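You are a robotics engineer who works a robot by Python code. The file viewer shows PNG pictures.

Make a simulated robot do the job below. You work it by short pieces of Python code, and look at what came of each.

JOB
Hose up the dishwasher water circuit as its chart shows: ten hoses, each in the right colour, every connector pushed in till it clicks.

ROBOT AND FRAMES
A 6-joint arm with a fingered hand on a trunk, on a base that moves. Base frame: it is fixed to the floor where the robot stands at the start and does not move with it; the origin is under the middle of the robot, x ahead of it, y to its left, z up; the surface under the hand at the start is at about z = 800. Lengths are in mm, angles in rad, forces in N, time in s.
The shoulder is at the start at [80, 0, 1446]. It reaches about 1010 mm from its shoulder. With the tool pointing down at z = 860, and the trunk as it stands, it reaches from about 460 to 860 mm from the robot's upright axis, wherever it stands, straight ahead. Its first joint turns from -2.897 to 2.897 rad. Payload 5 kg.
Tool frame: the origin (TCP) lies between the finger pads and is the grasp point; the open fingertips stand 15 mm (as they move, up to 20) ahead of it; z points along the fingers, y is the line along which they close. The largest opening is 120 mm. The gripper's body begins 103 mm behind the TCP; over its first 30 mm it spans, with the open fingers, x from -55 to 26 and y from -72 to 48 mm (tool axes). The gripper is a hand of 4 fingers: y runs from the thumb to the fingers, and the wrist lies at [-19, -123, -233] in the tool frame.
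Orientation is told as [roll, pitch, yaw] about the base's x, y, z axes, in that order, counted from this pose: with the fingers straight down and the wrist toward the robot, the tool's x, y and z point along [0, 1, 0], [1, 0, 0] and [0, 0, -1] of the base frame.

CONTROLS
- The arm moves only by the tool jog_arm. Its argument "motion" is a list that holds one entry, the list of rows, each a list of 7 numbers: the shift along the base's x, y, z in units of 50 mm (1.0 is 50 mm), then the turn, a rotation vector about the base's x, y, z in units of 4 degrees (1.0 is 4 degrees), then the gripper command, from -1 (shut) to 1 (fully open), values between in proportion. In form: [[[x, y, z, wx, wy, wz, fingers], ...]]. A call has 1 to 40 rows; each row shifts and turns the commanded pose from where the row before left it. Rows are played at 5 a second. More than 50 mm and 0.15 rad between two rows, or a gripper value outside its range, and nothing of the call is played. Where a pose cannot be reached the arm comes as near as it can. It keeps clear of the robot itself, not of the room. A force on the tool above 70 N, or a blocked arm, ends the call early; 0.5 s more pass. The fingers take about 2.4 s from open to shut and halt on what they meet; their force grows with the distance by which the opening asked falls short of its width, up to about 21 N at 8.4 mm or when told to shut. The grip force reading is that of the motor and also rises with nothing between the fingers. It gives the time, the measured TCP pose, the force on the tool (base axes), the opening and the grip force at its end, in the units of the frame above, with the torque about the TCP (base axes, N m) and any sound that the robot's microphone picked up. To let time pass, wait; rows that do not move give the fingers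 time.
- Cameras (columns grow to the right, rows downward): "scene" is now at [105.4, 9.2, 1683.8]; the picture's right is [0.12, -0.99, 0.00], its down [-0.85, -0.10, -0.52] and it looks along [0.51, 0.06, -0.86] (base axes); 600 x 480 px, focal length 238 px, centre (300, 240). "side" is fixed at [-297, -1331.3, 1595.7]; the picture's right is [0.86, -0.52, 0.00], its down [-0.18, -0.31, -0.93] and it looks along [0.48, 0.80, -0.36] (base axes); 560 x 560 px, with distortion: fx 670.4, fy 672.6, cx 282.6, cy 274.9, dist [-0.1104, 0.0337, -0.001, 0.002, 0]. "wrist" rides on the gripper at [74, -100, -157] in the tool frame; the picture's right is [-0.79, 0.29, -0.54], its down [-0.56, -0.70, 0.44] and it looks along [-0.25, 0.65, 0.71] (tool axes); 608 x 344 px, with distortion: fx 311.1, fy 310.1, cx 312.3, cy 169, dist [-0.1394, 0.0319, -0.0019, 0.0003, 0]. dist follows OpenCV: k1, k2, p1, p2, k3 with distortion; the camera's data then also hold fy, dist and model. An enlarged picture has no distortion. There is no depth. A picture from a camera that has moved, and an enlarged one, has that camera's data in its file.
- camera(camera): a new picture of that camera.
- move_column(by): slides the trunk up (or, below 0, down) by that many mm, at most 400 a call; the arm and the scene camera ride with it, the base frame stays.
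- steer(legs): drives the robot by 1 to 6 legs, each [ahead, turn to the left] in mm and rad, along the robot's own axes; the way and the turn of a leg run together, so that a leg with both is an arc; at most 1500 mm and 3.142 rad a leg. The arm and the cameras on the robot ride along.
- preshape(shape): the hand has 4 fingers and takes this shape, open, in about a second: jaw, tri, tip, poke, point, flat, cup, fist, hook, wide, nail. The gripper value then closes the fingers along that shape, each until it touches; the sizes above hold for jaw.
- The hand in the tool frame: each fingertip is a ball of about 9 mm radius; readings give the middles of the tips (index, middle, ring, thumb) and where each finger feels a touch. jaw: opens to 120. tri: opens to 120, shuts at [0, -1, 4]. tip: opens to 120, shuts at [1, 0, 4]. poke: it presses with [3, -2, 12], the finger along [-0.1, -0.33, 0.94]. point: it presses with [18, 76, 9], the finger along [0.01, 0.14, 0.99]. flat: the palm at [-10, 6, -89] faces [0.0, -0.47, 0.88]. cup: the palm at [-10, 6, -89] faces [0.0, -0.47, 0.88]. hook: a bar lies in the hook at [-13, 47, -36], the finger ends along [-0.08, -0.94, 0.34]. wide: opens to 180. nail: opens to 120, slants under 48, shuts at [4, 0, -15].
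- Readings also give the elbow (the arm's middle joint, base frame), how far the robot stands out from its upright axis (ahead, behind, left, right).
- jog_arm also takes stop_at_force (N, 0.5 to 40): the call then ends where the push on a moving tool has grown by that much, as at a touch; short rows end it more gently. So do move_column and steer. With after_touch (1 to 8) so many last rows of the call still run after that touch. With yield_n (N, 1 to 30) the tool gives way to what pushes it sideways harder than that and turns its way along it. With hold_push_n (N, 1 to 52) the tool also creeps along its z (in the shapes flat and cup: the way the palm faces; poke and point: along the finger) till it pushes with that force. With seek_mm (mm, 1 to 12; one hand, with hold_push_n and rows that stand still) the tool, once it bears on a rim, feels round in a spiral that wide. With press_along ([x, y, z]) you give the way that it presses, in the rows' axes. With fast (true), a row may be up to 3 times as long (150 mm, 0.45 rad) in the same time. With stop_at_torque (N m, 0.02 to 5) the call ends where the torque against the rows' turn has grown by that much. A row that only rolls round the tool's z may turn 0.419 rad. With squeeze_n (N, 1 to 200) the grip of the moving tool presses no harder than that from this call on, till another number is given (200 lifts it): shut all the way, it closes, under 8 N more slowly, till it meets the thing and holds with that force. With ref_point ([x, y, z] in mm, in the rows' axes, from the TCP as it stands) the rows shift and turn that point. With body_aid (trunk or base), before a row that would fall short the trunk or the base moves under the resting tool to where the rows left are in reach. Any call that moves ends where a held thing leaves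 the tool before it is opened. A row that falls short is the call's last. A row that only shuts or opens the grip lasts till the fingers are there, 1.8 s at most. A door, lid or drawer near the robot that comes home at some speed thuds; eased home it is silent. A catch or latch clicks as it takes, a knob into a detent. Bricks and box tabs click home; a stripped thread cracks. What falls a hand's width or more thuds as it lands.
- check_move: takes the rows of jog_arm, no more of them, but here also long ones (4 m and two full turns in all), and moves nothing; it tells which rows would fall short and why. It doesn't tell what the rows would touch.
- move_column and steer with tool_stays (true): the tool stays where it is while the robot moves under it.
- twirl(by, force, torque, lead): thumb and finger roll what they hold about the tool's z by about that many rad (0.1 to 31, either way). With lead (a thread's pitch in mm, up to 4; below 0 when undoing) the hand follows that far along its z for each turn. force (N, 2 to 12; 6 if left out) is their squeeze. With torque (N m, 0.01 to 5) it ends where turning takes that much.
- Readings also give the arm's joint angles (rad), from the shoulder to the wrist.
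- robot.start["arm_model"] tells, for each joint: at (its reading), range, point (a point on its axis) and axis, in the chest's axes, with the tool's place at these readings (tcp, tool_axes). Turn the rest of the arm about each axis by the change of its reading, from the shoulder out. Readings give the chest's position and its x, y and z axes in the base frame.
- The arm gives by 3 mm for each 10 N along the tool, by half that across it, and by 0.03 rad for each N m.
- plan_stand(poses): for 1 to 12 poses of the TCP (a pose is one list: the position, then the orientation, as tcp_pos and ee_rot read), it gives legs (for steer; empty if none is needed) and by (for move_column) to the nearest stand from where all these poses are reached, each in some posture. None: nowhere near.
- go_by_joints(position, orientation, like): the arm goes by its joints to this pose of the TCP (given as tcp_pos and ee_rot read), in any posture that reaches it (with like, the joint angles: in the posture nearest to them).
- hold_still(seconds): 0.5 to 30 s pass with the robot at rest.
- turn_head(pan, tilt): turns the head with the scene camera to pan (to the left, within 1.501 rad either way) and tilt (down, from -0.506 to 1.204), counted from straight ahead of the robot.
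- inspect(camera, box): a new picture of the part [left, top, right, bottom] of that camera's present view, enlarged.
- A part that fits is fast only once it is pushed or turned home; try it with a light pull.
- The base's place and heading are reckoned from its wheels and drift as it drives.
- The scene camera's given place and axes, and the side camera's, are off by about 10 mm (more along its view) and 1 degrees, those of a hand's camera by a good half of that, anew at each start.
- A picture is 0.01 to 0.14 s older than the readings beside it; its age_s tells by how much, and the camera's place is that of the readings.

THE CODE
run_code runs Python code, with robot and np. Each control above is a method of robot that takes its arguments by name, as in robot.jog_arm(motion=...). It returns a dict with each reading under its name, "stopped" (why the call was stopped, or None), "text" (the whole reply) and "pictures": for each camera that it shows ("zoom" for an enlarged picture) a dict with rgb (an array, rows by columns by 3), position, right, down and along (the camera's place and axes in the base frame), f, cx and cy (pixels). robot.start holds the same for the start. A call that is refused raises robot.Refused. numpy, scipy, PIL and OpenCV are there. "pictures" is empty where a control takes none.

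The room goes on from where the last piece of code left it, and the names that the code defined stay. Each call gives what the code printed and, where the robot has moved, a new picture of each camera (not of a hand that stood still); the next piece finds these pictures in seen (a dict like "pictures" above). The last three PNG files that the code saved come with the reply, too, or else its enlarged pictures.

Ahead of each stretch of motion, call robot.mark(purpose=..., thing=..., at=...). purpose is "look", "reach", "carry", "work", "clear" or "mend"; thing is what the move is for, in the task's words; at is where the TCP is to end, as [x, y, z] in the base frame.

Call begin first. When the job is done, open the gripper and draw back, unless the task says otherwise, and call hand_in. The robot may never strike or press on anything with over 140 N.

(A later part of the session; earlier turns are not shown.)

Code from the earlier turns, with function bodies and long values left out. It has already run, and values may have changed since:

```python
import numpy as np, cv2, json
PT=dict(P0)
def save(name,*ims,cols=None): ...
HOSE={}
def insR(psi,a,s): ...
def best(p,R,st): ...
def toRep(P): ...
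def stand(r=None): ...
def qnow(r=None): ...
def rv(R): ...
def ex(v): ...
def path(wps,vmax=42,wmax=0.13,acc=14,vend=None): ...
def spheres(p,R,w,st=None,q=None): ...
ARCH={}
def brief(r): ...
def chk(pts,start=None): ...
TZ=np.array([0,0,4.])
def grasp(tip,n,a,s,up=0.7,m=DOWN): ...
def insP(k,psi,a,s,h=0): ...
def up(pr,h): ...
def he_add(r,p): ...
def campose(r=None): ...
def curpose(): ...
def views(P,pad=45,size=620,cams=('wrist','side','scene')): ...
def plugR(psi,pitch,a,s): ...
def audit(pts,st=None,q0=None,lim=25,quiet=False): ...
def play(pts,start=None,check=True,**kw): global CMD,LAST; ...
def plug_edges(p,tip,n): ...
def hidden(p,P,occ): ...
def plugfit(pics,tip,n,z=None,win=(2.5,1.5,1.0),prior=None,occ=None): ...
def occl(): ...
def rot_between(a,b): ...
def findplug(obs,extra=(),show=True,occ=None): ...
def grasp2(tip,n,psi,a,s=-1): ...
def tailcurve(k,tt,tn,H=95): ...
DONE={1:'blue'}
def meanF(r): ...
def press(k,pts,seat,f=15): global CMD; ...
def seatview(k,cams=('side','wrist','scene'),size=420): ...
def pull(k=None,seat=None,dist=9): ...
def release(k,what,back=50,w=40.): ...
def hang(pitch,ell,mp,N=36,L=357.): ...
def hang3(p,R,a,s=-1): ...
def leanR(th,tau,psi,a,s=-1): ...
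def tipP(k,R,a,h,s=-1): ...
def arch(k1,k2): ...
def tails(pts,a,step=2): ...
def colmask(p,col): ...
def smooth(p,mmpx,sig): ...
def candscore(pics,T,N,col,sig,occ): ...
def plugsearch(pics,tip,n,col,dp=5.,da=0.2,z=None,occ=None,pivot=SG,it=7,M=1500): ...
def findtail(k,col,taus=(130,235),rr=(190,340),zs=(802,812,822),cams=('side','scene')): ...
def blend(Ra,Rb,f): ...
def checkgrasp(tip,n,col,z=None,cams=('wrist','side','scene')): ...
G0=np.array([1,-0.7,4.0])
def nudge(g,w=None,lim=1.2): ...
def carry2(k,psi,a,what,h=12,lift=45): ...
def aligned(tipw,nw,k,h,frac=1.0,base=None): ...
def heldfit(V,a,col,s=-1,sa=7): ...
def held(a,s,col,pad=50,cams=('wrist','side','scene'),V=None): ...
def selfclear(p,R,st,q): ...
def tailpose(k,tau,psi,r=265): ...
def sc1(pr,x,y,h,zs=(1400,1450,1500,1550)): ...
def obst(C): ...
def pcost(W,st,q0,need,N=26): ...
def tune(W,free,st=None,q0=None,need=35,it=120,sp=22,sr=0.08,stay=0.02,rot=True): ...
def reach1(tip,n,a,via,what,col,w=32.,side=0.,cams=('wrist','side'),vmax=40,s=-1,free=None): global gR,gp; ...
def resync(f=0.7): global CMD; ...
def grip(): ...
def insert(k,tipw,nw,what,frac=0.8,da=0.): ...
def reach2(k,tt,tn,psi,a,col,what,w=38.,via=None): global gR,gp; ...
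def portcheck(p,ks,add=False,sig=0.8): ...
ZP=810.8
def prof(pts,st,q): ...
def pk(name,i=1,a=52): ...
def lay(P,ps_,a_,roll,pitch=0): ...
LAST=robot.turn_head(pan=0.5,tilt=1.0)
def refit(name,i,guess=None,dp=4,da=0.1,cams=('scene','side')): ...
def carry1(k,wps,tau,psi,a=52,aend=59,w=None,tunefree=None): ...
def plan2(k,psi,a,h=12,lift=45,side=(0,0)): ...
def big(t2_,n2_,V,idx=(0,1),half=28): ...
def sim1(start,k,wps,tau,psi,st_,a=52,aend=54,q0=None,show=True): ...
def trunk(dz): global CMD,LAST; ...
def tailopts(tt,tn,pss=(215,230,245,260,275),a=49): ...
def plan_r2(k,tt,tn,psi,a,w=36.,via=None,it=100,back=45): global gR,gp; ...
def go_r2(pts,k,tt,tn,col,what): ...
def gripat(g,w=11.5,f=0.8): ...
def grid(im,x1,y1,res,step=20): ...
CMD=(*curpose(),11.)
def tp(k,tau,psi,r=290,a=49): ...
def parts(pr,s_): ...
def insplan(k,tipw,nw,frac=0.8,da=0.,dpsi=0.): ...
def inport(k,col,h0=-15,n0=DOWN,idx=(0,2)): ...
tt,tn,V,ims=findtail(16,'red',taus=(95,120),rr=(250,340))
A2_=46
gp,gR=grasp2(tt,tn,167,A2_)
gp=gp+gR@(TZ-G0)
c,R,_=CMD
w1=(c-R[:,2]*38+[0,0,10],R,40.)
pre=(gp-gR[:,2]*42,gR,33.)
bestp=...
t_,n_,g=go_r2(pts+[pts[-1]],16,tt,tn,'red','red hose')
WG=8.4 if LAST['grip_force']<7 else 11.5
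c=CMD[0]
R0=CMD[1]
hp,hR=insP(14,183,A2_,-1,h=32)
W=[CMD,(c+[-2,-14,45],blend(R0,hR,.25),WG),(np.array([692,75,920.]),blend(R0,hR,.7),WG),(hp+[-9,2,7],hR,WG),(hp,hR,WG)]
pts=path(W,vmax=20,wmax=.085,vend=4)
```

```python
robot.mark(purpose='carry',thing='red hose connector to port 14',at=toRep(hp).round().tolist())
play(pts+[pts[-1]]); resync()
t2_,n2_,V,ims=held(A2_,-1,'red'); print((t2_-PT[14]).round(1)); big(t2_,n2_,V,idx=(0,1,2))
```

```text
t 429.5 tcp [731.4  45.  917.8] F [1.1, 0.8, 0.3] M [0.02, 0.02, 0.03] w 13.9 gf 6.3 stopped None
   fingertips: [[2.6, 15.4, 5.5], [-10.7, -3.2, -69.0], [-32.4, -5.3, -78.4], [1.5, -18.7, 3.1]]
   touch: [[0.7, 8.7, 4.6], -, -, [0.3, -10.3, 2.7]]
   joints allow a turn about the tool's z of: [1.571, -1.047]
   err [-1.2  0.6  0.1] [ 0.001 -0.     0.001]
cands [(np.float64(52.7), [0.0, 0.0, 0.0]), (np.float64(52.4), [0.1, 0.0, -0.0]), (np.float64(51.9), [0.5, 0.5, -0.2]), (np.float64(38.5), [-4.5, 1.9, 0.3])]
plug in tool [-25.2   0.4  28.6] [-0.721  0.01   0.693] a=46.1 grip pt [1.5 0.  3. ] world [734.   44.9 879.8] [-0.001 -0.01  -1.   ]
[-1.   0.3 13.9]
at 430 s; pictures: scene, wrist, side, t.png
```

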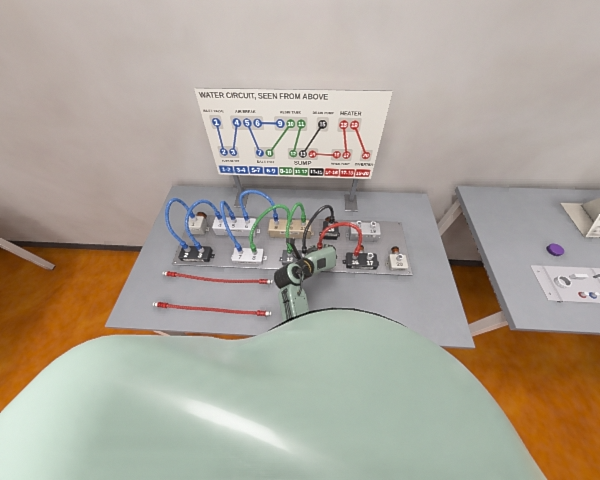

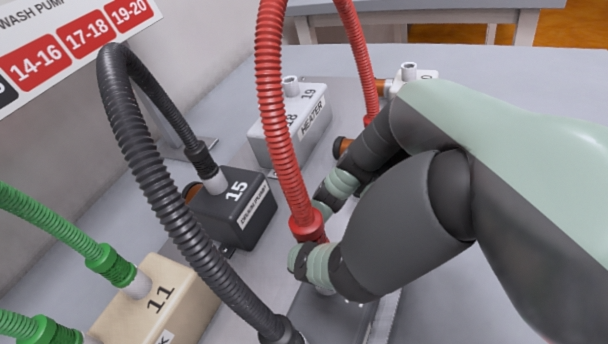

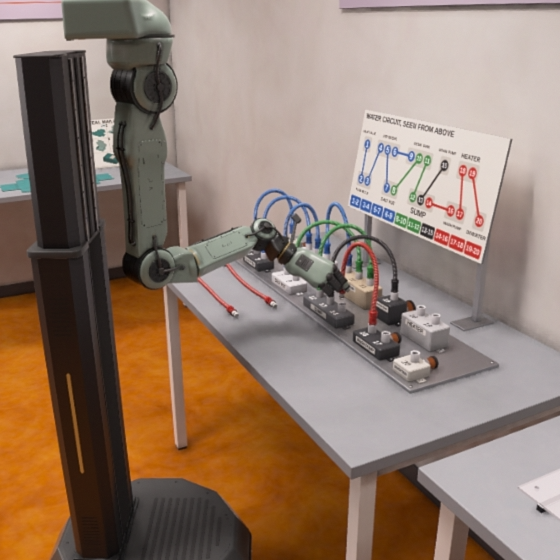

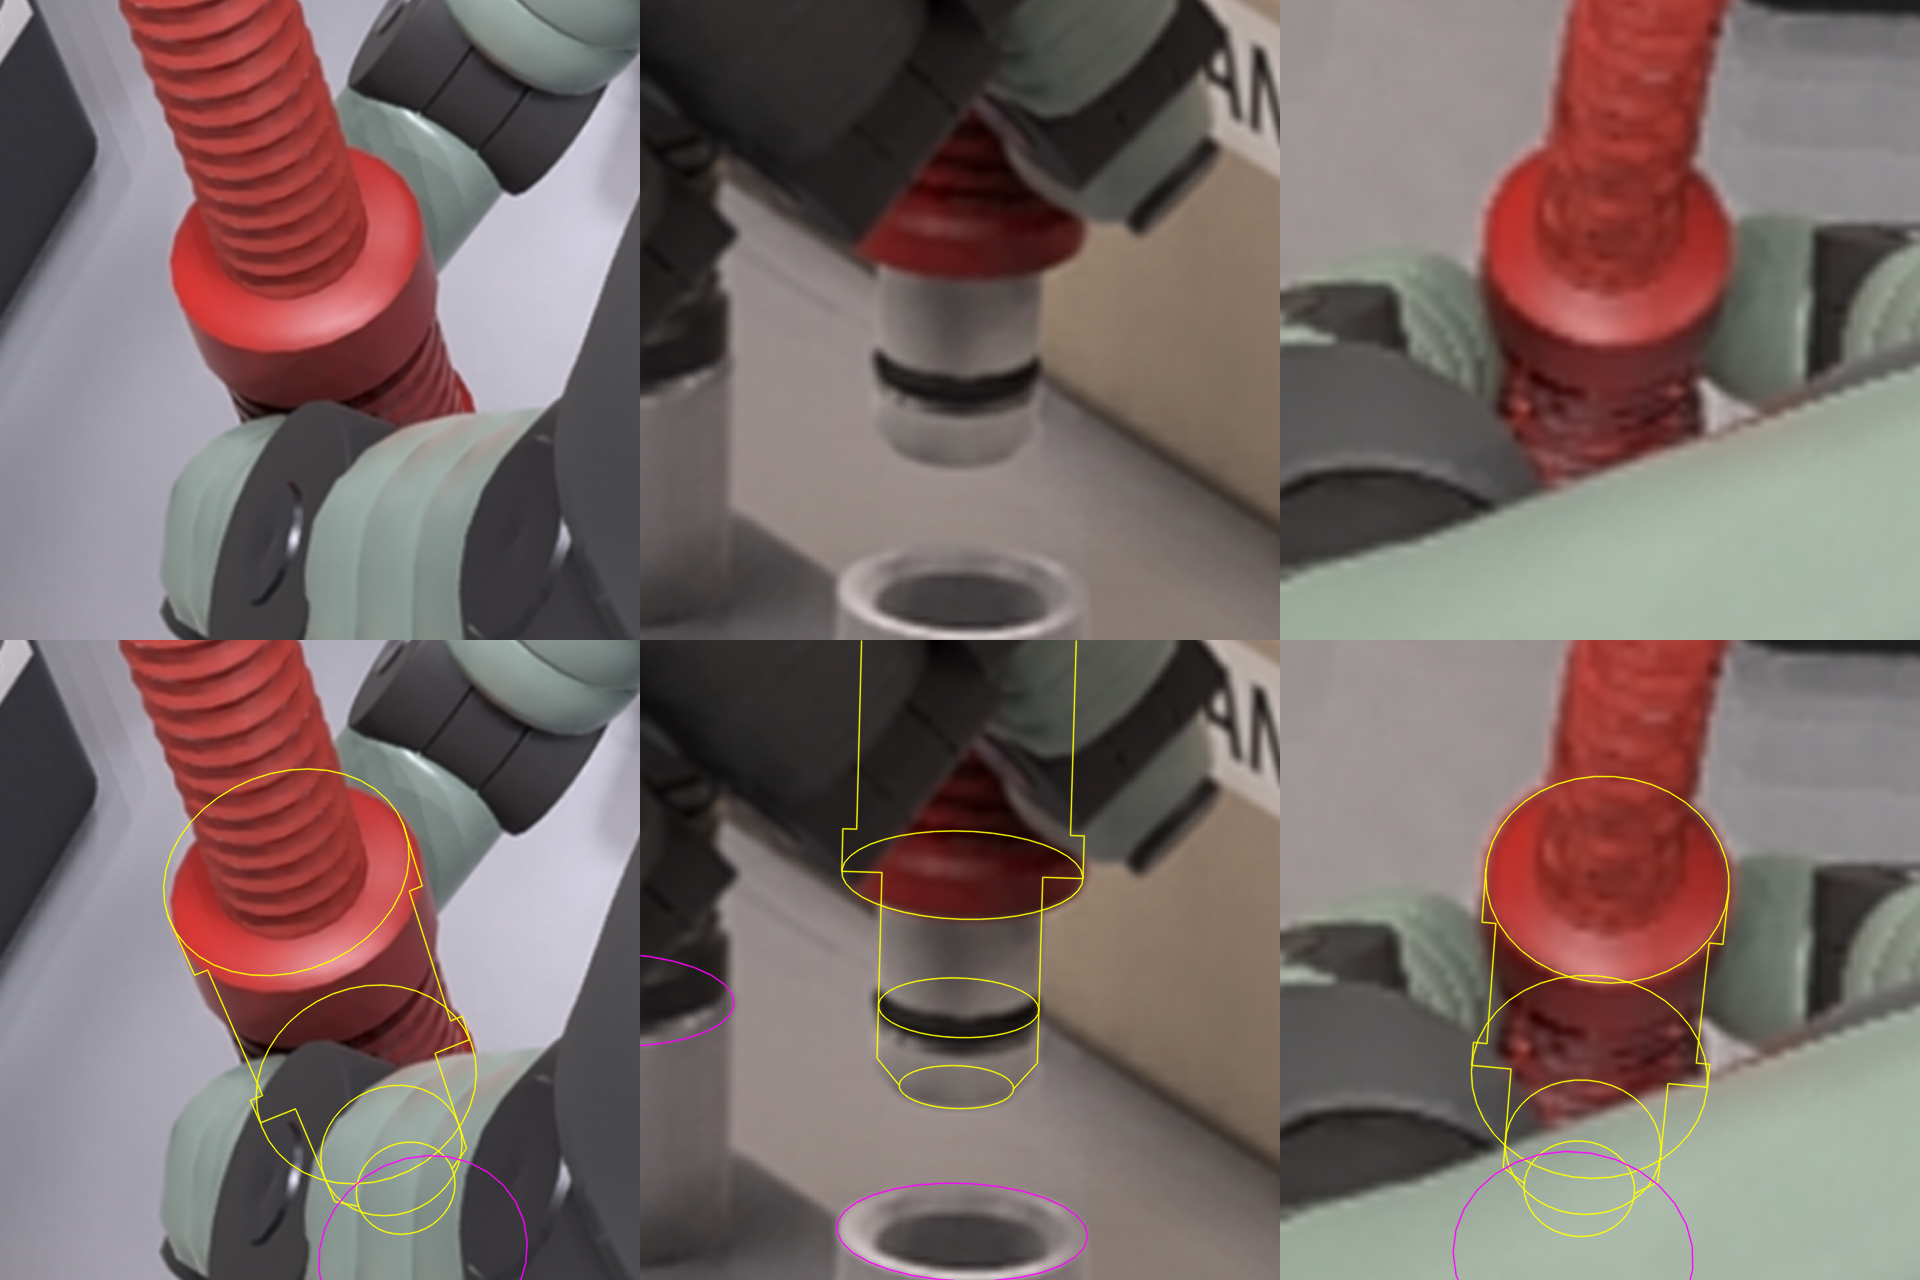

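```python
ok=insert(14,t2_,n2_,'red hose'); print(ok)
if ok:
    DONE[14]='red'; w1=release(14,'red hose',w=36.); ARCH['14-16']=arch(14,16)
    SG=36; ims=refit('R1',1)+refit('R3',1); save('t.png',*ims)
```

```text
rows 8 min margin 0.74 at 0 max dq 0.05 q end [-0.7  -0.13  1.72 -0.86 -1.05  2.21]
{'ports': (2.1, 'thumb', 7)}
t 431.4 tcp [731.9  44.6 895.9] F [-0.3, -0.2, 3.0] M [0.0, -0.01, 0.01] w 15.8 gf 8.4 stopped None
   fingertips: [[2.6, 15.4, 5.5], [-10.7, -3.2, -69.0], [-32.4, -5.3, -78.4], [1.5, -18.7, 3.1]]
   touch: [[1.2, 7.9, 3.9], -, -, [0.6, -11.3, 2.6]]
   joints allow a turn about the tool's z of: [1.571, -1.047]
   err [-0.3 -0.5  1.3] [ 0.001 -0.002  0.   ]
t 434.5 tcp [730.8  43.9 881.3] F [-1.4, -0.6, 2.0] M [0.0, -0.01, -0.03] w 14.8 gf 20.7 stopped stopped in row 13: the force on the tool changed by as much as was asked; the commanded pose now lies on the row's line, as far along as the tool got
   fingertips: [[1.7, 14.2, 5.1], [-10.8, -3.3, -68.8], [-32.4, -5.3, -78.4], [1.5, -18.1, 2.9]]
   touch: [[2.4, 8.6, 4.4], -, -, [1.2, -11.2, 3.2]]
   joints allow a turn about the tool's z of: [1.571, -1.047]
   heard: snap
   stopped in row 13: the force on the tool changed by as much as was asked; the commanded pose now lies on the row's line, as far along as the tool got
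t 436.1 tcp [731.8  43.8 884.4] F [-0.9, 0.3, -4.1] M [-0.01, 0.0, -0.03] w 13.3 gf 21.3 stopped stopped in row 6: the force on the tool changed by as much as was asked; the commanded pose now lies on the row's line, as far along as the tool got
   fingertips: [[1.7, 14.2, 5.1], [-10.8, -3.3, -68.8], [-32.4, -5.3, -78.4], [-0.4, -18.1, 3.0]]
   touch: [[1.1, 9.1, 3.5], -, -, [0.1, -10.7, 2.6]]
   joints allow a turn about the tool's z of: [1.571, -1.047]
   stopped in row 6: the force on the tool changed by as much as was asked; the commanded pose now lies on the row's line, as far along as the tool got
pull holds rise 2.4
True
t 437.8 tcp [733.9  43.8 883.5] F [1.4, 0.0, -0.4] M [0.0, -0.02, -0.04] w 33.2 gf 0.0 stopped None
   mean force: [-0.3, 0.04, -1.21]
   fingertips: [[1.4, 26.8, 5.1], [-11.5, -4.1, -58.0], [-33.0, -7.8, -66.1], [-0.8, -28.5, 3.3]]
   joints allow a turn about the tool's z of: [1.571, -1.047]
   err [ 1.6 -0.1 -0.1] [-0.001  0.     0.001]
R1 1 [636.2 237.9 810.8] az 266.4 moved [ 0.1  0.1 -0. ]
R3 1 [506.9 237.1 810.8] az 265.8 moved [0.  0.1 0. ]
at 438 s; pictures: scene, wrist, side, t.png
```

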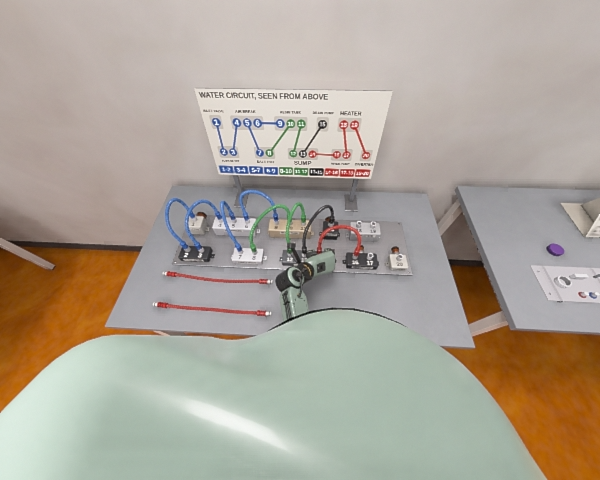

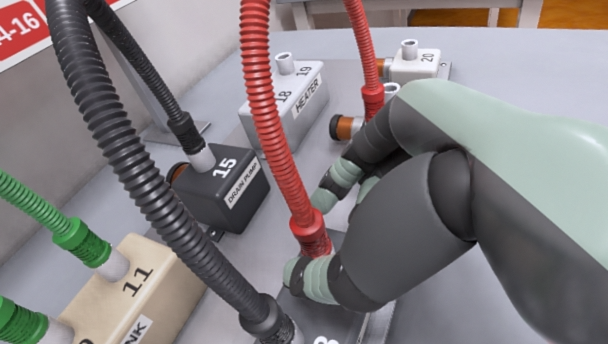

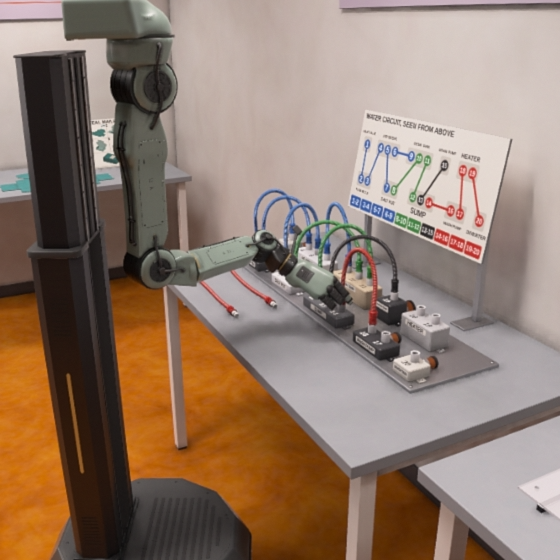

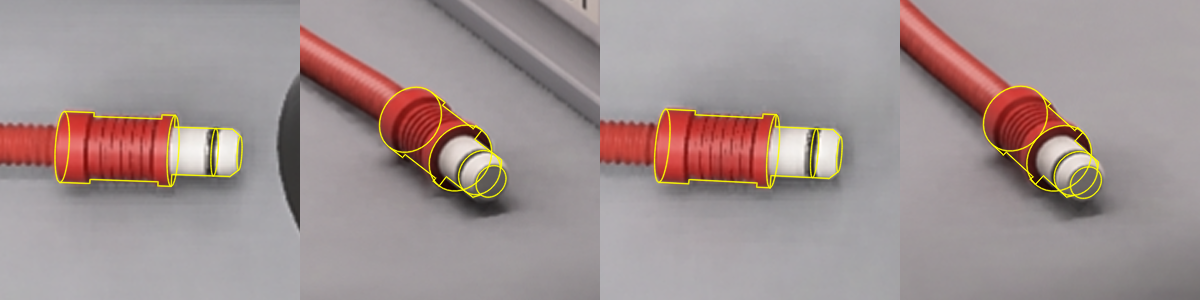

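```python
SG=36; st=stand()
R3pts=ARCH.pop('R3')
tip,n=HOSE['R3'][1]; gp,gR=grasp(tip,n,50,-1,up=0.6); gp=gp+gR[:,1]*0.7
c,R,_=CMD
W=[CMD,(c-R[:,2]*45+[0,0,4],R,36.),(np.array([615,170,925.]),blend(R,gR,.5),32.),(gp+[6,-2,42]-n*4,gR,31.),(gp,gR,31.)]
W=tune(W,[2],it=160); ptsR=path(W,vmax=36,vend=3.); audit(ptsR,lim=60); print([np.round(x[0]).tolist() for x in W])
print([ (float(x[0]),x[1],x[2][4]) for x in prof(ptsR,st,qnow())[::2]])
def lane(start,wps,a=50,aend=58,w=8.4,vmax=32):
    return [start]+[(np.array(p,float),leanR(pt,t,ps_,a+(aend-a)*min(1,pt/75)),w) for p,pt,t,ps_ in wps]
wA=[((522,250,848),6,86,270),((580,100,878),14,92,286),((602,-100,890),22,92,282),((605,-320,912),38,90,258),((630,-505,962),62,95,238),((745,-450,992),70,121,234)]
wB=[((848,-290,1008),76,163,235)]
Wl=lane((gp,gR,8.4),wA+wB); hR=leanR(84,190,236,58); Wl.append((tipP(18,hR,58,14),hR,8.4))
pts=path(Wl,vmax=30,wmax=.09,vend=4); q0=best(gp,gR,st)[1]; audit(pts,q0=q0,lim=60)
print([ (np.round(p[0][:2]).tolist(),x and (float(x[0]),x[1],x[2][4])) for p,x in list(zip(pts,prof(pts,st,q0)))[::3]])
```

```text
tune 16 -> 16 [[0.0, 0.0, 0.0]]
rows 25 min margin 0.17 at 18 max dq 0.11 q end [-1.6  -0.04  1.55 -0.88 -1.76  0.84]
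{'table': (1.6, 'thumb', 24), 'blk12': (35.3, 'thumb', 0), 'ports': (18.3, 'thumb', 0), '13-15': (19.1, 'thumb', 0), '14-16': (10.4, 'thumb', 0), 'column': (53.5, 'upper', 3)}
[[732.0, 44.0, 885.0], [700.0, 42.0, 920.0], [615.0, 170.0, 925.0], [517.0, 278.0, 856.0], [510.0, 276.0, 814.0]]
[(0.8, 63, -1.08), (0.62, 33, -1.16), (0.56, 31, -1.26), (0.54, 41, -1.37), (0.52, 55, -1.48), (0.39, 67, -1.61), (0.29, 75, -1.72), (0.22, 80, -1.78), (0.19, 80, -1.82), (0.17, 80, -1.84), (0.2, 79, -1.81), (0.23, 79, -1.78), (0.25, 79, -1.76)]
rows 50 min margin -9.00 at 28 max dq 0.43 q end [ 0.18  0.42  1.01  1.26 -0.95 -0.3 ]
{'table': (8.6, 'thumb', 0), 'blk18': (54.0, 'curl', 49), 'ports': (32.4, 'curl', 49), '14-16': (47.6, 'palm', 13)}
[([512.0, 272.0], (0.25, 80, -1.75)), ([539.0, 212.0], (0.37, 70, -1.64)), ([572.0, 131.0], (0.52, 49, -1.49)), ([589.0, 45.0], (0.49, 41, -1.41)), ([599.0, -43.0], (0.52, 57, -1.37)), ([603.0, -131.0], (0.6, 80, -1.38)), ([604.0, -220.0], (0.63, 80, -1.38)), ([605.0, -308.0], (0.66, 80, -1.35)), ([609.0, -395.0], (0.69, 80, -1.31)), ([618.0, -478.0], (0.21, 80, -1.21)), ([657.0, -497.0], None), ([734.0, -458.0], None), ([797.0, -397.0], None), ([841.0, -321.0], None), ([853.0, -235.0], (0.48, 80, -1.03)), ([855.0, -172.0], (0.61, 80, -0.98)), ([856.0, -143.0], (0.65, 80, -0.95))]
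at 438 s; pictures: none, as the robot has not moved
```

```python
def show(pts,s_,q0,step=3):
    m,wo,q=audit(pts,st=s_,q0=q0,lim=55); print([ (np.round(p[0][:2]).tolist(),x and (float(x[0]),x[1],x[2][4])) for p,x in list(zip(pts,prof(pts,s_,q0)))[::step]]); return q
wA1=[((522,250,848),6,86,270),((580,100,878),14,92,286),((602,-100,888),20,92,280)]
P1=path(lane((gp,gR,8.4),wA1),vmax=30,wmax=.09,vend=8); q=show(P1,st,q0)
for z in (1340,1370):
    s_=np.array([st[0],st[1],st[2],z]); print('--- z',z)
    wA2=[((605,-320,910),36,90,258),((628,-520,960),60,94,240),((750,-465,990),70,121,236),((850,-295,1008),76,163,245)]
    Wl=lane(P1[-1],wA2); hR=leanR(84,194,254,56); Wl.append((tipP(18,hR,56,14),hR,8.4))
    P2=path(Wl,vmax=30,wmax=.09,vend=4); show(P2,s_,best(P1[-1][0],P1[-1][1],s_)[1])
    print('t18',[(ps_,parts(tp(18,190,ps_,280),s_)) for ps_ in (230,245,260,275)])
    print('i17',[(ps_,parts(insP(17,ps_,48,-1),s_)) for ps_ in (220,235,250)])
    t1,n1=HOSE['R1'][1]; g1=grasp(t1,n1,50,-1,up=.6); print('R1',parts(g1,s_),parts(up(g1,42),s_))
    print('i19',[(ps_,parts(insP(19,ps_,56,-1),s_)) for ps_ in (240,250,260)])
    print('t19',[(ps_,parts(tp(19,190,ps_,280),s_)) for ps_ in (230,245,260,275)])
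    print('i20',[(ps_,parts(insP(20,ps_,48,-1),s_)) for ps_ in (235,250,265)])
```

```text
rows 17 min margin 0.25 at 0 max dq 0.14 q end [-0.02 -0.13  2.01  0.08 -1.3  -0.71]
{'table': (8.3, 'thumb', 0), '14-16': (50.1, 'palm', 14)}
[([512.0, 272.0], (0.25, 80, -1.76)), ([538.0, 215.0], (0.37, 71, -1.64)), ([571.0, 136.0], (0.51, 51, -1.5)), ([588.0, 52.0], (0.49, 39, -1.4)), ([599.0, -34.0], (0.5, 45, -1.33)), ([602.0, -94.0], (0.55, 64, -1.31))]
--- z 1340
rows 37 min margin 0.10 at 20 max dq 0.21 q end [ 0.21  0.6   1.12  1.16 -1.36 -0.17]
{'ports': (35.4, 'curl', 36), '14-16': (53.9, 'curl', 0)}
[([602.0, -109.0], (0.28, 80, -1.72)), ([603.0, -190.0], (0.33, 80, -1.68)), ([604.0, -278.0], (0.37, 80, -1.63)), ([607.0, -366.0], (0.44, 80, -1.57)), ([612.0, -452.0], (0.51, 80, -1.5)), ([627.0, -520.0], (0.34, 80, -1.38)), ([697.0, -495.0], (0.16, 80, -1.3)), ([769.0, -447.0], (0.11, 80, -1.24)), ([822.0, -377.0], (0.25, 80, -1.26)), ([850.0, -294.0], (0.48, 80, -1.3)), ([855.0, -211.0], (0.67, 80, -1.34)), ([857.0, -160.0], (0.65, 80, -1.35)), ([857.0, -140.0], (0.65, 80, -1.36))]
t18 [(230, (0.28, 79, -1.73)), (245, (0.14, 79, -1.87)), (260, (0.03, 79, -1.98)), (275, (-0.05, 79, -2.06))]
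i17 [(220, (0.69, 79, -1.18)), (235, (0.65, 79, -1.36)), (250, (0.47, 79, -1.53))]
R1 (0.24, 79, -1.76) (0.17, 79, -1.83)
i19 [(240, (0.79, 79, -1.22)), (250, (0.55, 79, -1.32)), (260, (0.13, 79, -1.39))]
t19 [(230, (0.29, 79, -1.72)), (245, (0.16, 79, -1.85)), (260, (0.06, 79, -1.95)), (275, (0.01, 79, -2.0))]
i20 [(235, (0.6, 79, -1.4)), (250, (0.46, 79, -1.55)), (265, (0.31, 79, -1.65))]
--- z 1370
rows 37 min margin -9.00 at 18 max dq 0.24 q end [ 0.21  0.6   1.03  1.18 -1.32 -0.25]
{'ports': (35.4, 'curl', 36), '14-16': (53.9, 'curl', 0)}
[([602.0, -109.0], (0.34, 80, -1.62)), ([603.0, -190.0], (0.42, 80, -1.59)), ([604.0, -278.0], (0.44, 80, -1.56)), ([607.0, -366.0], (0.49, 80, -1.51)), ([612.0, -452.0], (0.56, 80, -1.45)), ([627.0, -520.0], (0.21, 80, -1.33)), ([697.0, -495.0], None), ([769.0, -447.0], None), ([822.0, -377.0], (0.04, 80, -1.23)), ([850.0, -294.0], (0.38, 80, -1.27)), ([855.0, -211.0], (0.59, 80, -1.31)), ([857.0, -160.0], (0.66, 80, -1.32)), ([857.0, -140.0], (0.68, 80, -1.32))]
t18 [(230, (0.36, 79, -1.65)), (245, (0.21, 79, -1.79)), (260, (0.1, 79, -1.91)), (275, (0.02, 79, -1.98))]
i17 [(220, (0.76, 79, -1.11)), (235, (0.7, 79, -1.3)), (250, (0.52, 79, -1.49))]
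R1 (0.29, 79, -1.71) (0.22, 79, -1.78)
i19 [(240, (0.71, 79, -1.17)), (250, (0.44, 79, -1.28)), (260, None)]
t19 [(230, (0.37, 79, -1.64)), (245, (0.23, 79, -1.78)), (260, (0.13, 79, -1.87)), (275, (0.09, 79, -1.91))]
i20 [(235, (0.65, 79, -1.35)), (250, (0.5, 79, -1.5)), (265, (0.12, 79, -1.57))]
at 438 s; pictures: none, as the robot has not moved
```

```python
robot.mark(purpose='reach',thing='second red hose',at=toRep(gp).round().tolist())
play(ptsR+[ptsR[-1]]); resync()
t_,n_,g=checkgrasp(tip,n,'red',z=ZP,cams=('wrist','side'))
```

```text
t 443.1 tcp [510.8 274.9 816.5] F [-1.0, -0.5, -0.4] M [0.01, -0.01, 0.0] w 28.3 gf 0.0 stopped None
   fingertips: [[1.0, 24.9, 5.0], [-10.7, -3.8, -56.4], [-33.0, -7.8, -66.1], [1.2, -26.9, 3.8]]
   joints allow a turn about the tool's z of: [0.524, -2.269]
   err [ 0.4 -0.7  1.3] [-0.001  0.004 -0.009]
moved [-0.2  0.1  0. ] [-0.01  0.   -0.  ] grip point in tool [ 1.8 -1.   5. ]
at 443 s; pictures: scene, wrist, side, t.png
```

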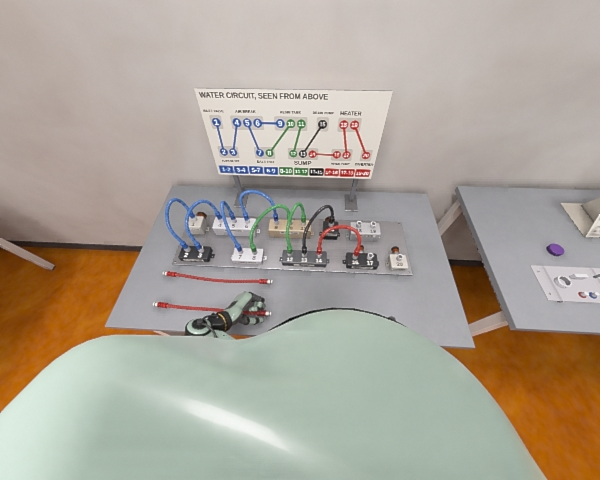

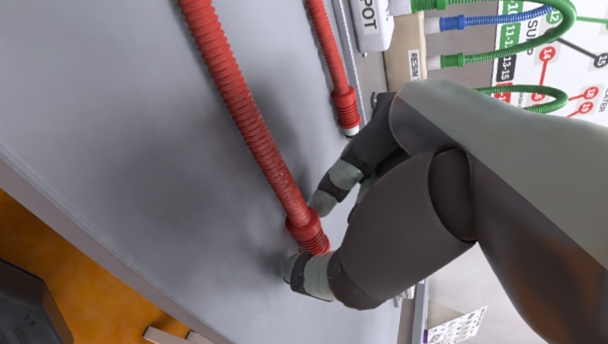

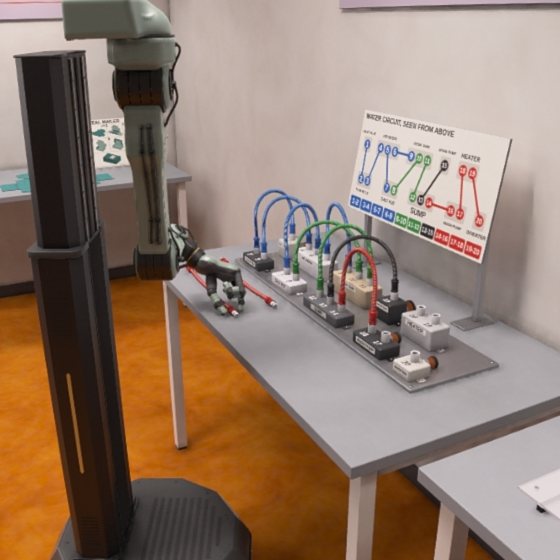

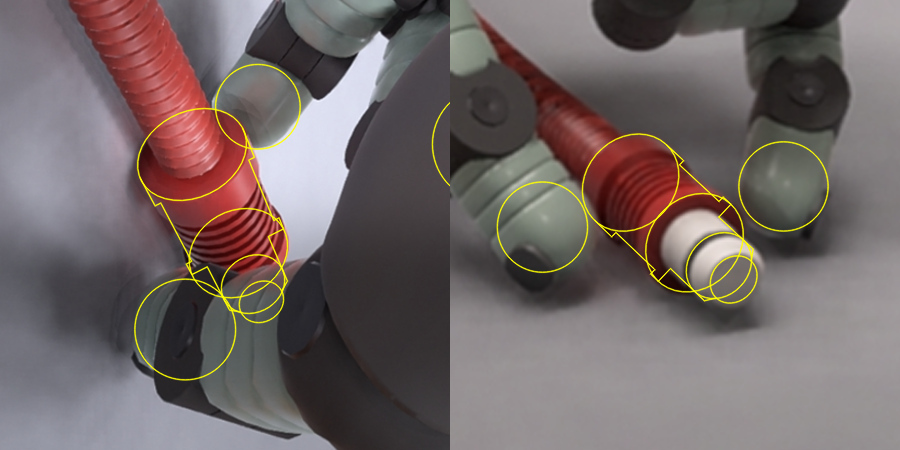

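```python
Rn=ex(n*np.radians(1.8))@CMD[1]
play([(CMD[0]+[0,0,-2.3],Rn,11.5)]*2,check=False); ft=np.array(LAST['fingertips']); print('shear',(ft[0]-ft[3]).round(1))
if LAST['grip_force']>5 and LAST['gripper_width']>12.5 and np.abs((ft[0]-ft[3])[[0,2]]).max()<4.5 and LAST['ft_force'][2]>0.8:
    WG=8.4
    P1=path(lane(CMD,wA1),vmax=30,wmax=.09,vend=8); audit(P1,lim=55)
    robot.mark(purpose='carry',thing='red hose connector to port 18',at=toRep(PT[18]+[-4,-4,52]).round().tolist())
    play(P1)
```

```text
t 444.0 tcp [510.9 274.4 813.8] F [1.4, -0.1, 3.6] M [0.0, -0.06, -0.01] w 18.2 gf 16.4 stopped None
   fingertips: [[2.1, 16.5, 5.0], [-11.1, -4.6, -56.9], [-33.2, -8.0, -66.9], [0.1, -17.2, 2.6]]
   touch: [[3.5, 12.9, 9.1], -, -, [0.1, -10.1, 4.1]]
   joints allow a turn about the tool's z of: [0.524, -2.269]
   err [ 0.6 -0.1  0.7] [ 0.002 -0.     0.002]
shear [ 2.  33.7  2.4]
rows 17 min margin 0.25 at 0 max dq 0.14 q end [-0.02 -0.13  2.01  0.08 -1.3  -0.71]
{'table': (6.1, 'thumb', 0), '14-16': (50.1, 'palm', 14)}
t 447.9 tcp [ 600.8 -100.1  887.5] F [-0.4, -0.2, 0.1] M [0.02, 0.03, -0.01] w 14.8 gf 7.1 stopped None
   fingertips: [[2.1, 16.5, 5.0], [-10.5, -2.7, -69.7], [-33.7, -5.4, -79.1], [-0.6, -17.6, 3.3]]
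   touch: [[0.9, 8.5, 4.6], -, -, [-0.3, -10.0, 2.7]]
   joints allow a turn about the tool's z of: [2.269, -1.222]
   err [-1.4 -0.2 -0.5] [-0.002  0.001 -0.001]
at 448 s; pictures: scene, wrist, side
```

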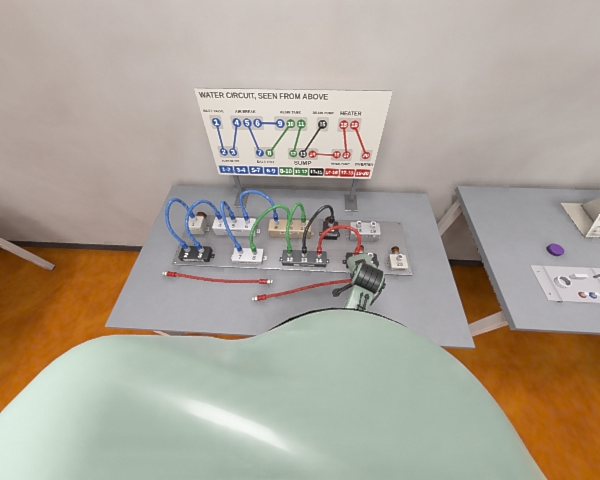

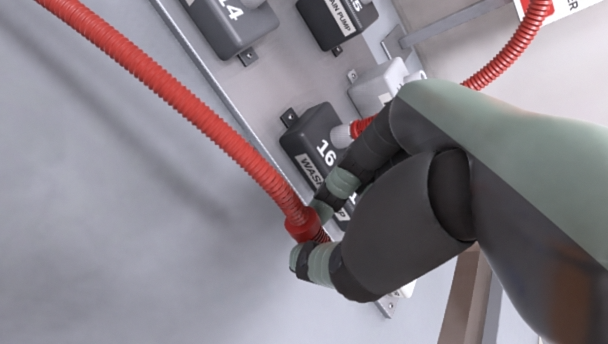

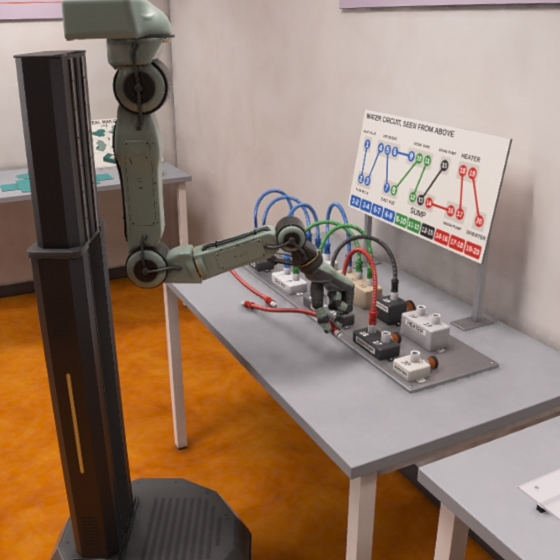

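```python
LAST=robot.move_column(by=-115,tool_stays=True); brief(LAST); print(LAST['chest position'],(curpose()[0]-CMD[0]).round(1),rv(curpose()[1]@CMD[1].T).round(3))
CMD=(*curpose(),8.4)
t2_,n2_,V,ims=held(54,-1,'red'); save('t.png',*ims)
st=stand()
wA2=[((606,-320,910),36,94,258),((626,-512,958),60,96,234),((735,-448,990),70,120,227),((838,-290,1008),76,162,240)]
Wl=lane(CMD,wA2,a=54,aend=59); hR=leanR(84,194,250,59); Wl.append((tipP(18,hR,59,14),hR,8.4))
P2=path(Wl,vmax=30,wmax=.09,vend=4); show(P2,st,qnow()); chk(P2)
```

```text
t 450.1 tcp [601.7 -99.5 888.7] F [0.2, 0.3, 0.0] M [-0.01, 0.0, -0.03] w 14.7 gf 6.7 stopped None
   fingertips: [[2.1, 16.5, 5.0], [-10.6, -2.0, -69.1], [-33.5, -4.8, -78.8], [0.8, -16.8, 2.7]]
   touch: [[0.7, 10.0, 5.3], -, -, [0.5, -10.0, 3.4]]
[150.0, 146.8, 1357.7] [-0.3  0.7  0.5] [-0.003  0.001 -0.002]
cands [(np.float64(45.6), [0.0, 0.0, 0.0]), (np.float64(42.5), [1.4, 1.7, -1.5]), (np.float64(42.5), [1.4, 1.7, -1.5]), (np.float64(42.4), [1.4, 1.6, -1.4])]
plug in tool [-28.   -0.1  24.8] [-0.816  0.003  0.578] a=54.7 grip pt [ 1.3 -0.2  4. ] world [ 602.5 -133.6  873.5] [ 0.041 -0.954 -0.298]
rows 36 min margin 0.31 at 0 max dq 0.16 q end [ 0.21  0.56  1.11  1.2  -1.28 -0.17]
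{'blk18': (54.0, 'curl', 35), 'ports': (32.0, 'curl', 35), '14-16': (54.4, 'curl', 0)}
[([602.0, -108.0], (0.31, 80, -1.66)), ([603.0, -191.0], (0.38, 80, -1.63)), ([605.0, -279.0], (0.41, 80, -1.59)), ([608.0, -368.0], (0.48, 80, -1.53)), ([613.0, -456.0], (0.58, 80, -1.43)), ([626.0, -512.0], (0.42, 80, -1.32)), ([694.0, -477.0], (0.5, 80, -1.23)), ([762.0, -421.0], (0.57, 80, -1.17)), ([814.0, -350.0], (0.57, 80, -1.2)), ([843.0, -266.0], (0.67, 80, -1.25)), ([854.0, -191.0], (0.73, 80, -1.28)), ([857.0, -150.0], (0.72, 80, -1.28))]
every row is in reach
fingertips at the last pose, as now bent (base frame): [[863.0, -144.0, 946.0], [819.0, -204.0, 967.0], [811.0, -220.0, 952.0], [831.0, -135.0, 942.0]]
at 450 s; pictures: scene, wrist, side, t.png
```

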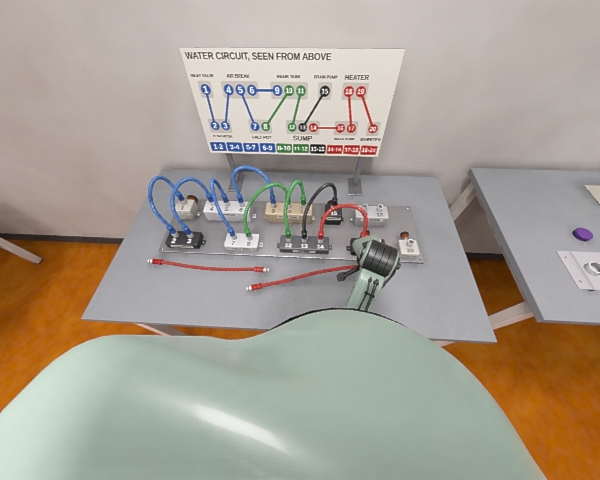

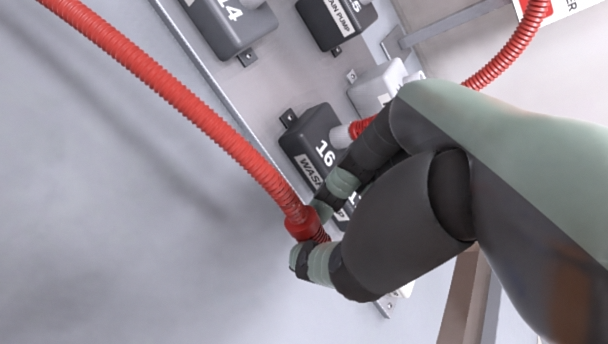

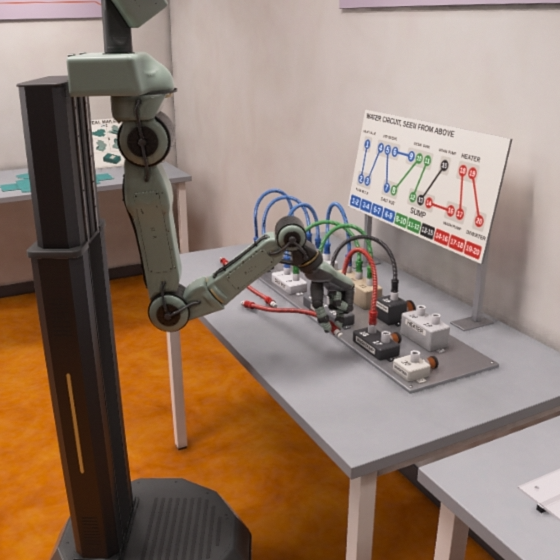

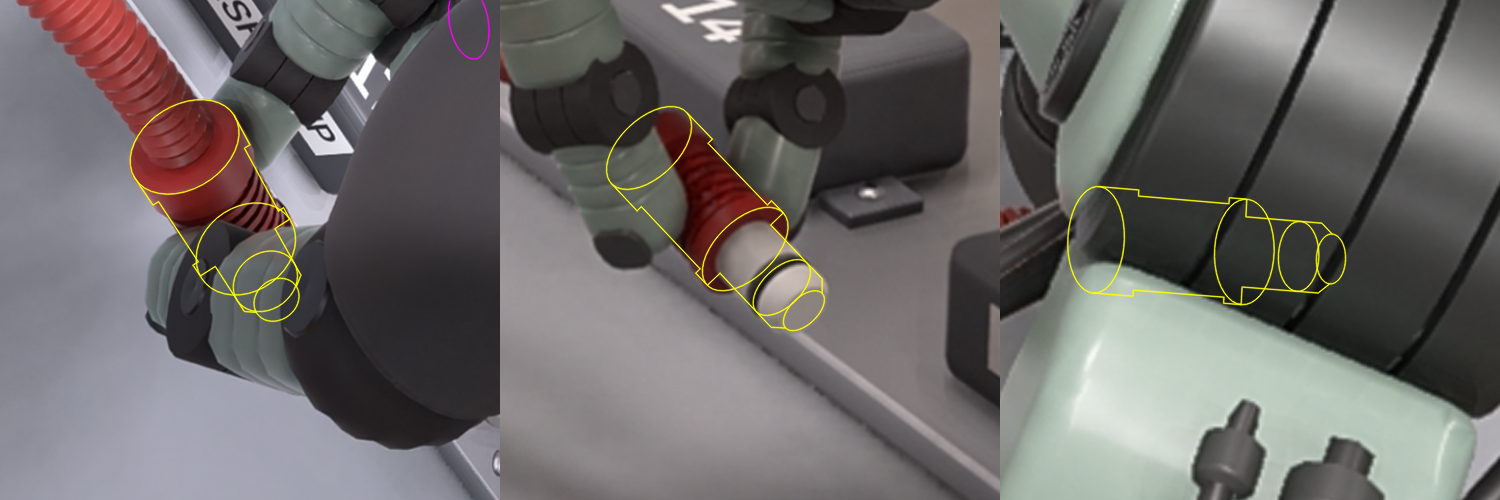

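```python
play(P2+[P2[-1]]); resync()
t2_,n2_,V,ims=held(59,-1,'red'); print((t2_-PT[18]).round(1)); big(t2_,n2_,V,idx=(0,1,2))
```

```text
t 457.9 tcp [ 857.  -139.   944.5] F [0.0, -0.2, -0.6] M [0.0, -0.08, -0.02] w 14.2 gf 6.3 stopped None
   fingertips: [[2.1, 16.5, 5.0], [-10.6, -2.0, -69.1], [-33.5, -4.8, -78.8], [0.3, -17.6, 2.7]]
   touch: [[0.8, 10.1, 4.5], -, -, [0.8, -9.6, 3.6]]
   joints allow a turn about the tool's z of: [2.094, -0.524]
   err [ 0.3  0.2 -1.8] [-0.001 -0.004 -0.006]
cands [(np.float64(42.2), [0.0, 0.0, 0.0]), (np.float64(42.1), [0.4, 0.1, 0.2]), (np.float64(42.1), [0.5, 0.1, 0.2]), (np.float64(14.1), [-12.7, -8.5, -2.2])]
plug in tool [-29.6   2.8  23.9] [-0.834  0.07   0.547] a=56.8 grip pt [0.4 0.3 4.2] world [ 865.4 -134.9  906.9] [ 0.184  0.035 -0.982]
[ 3.7  0.9 12.9]
at 458 s; pictures: scene, wrist, side, t.png
```

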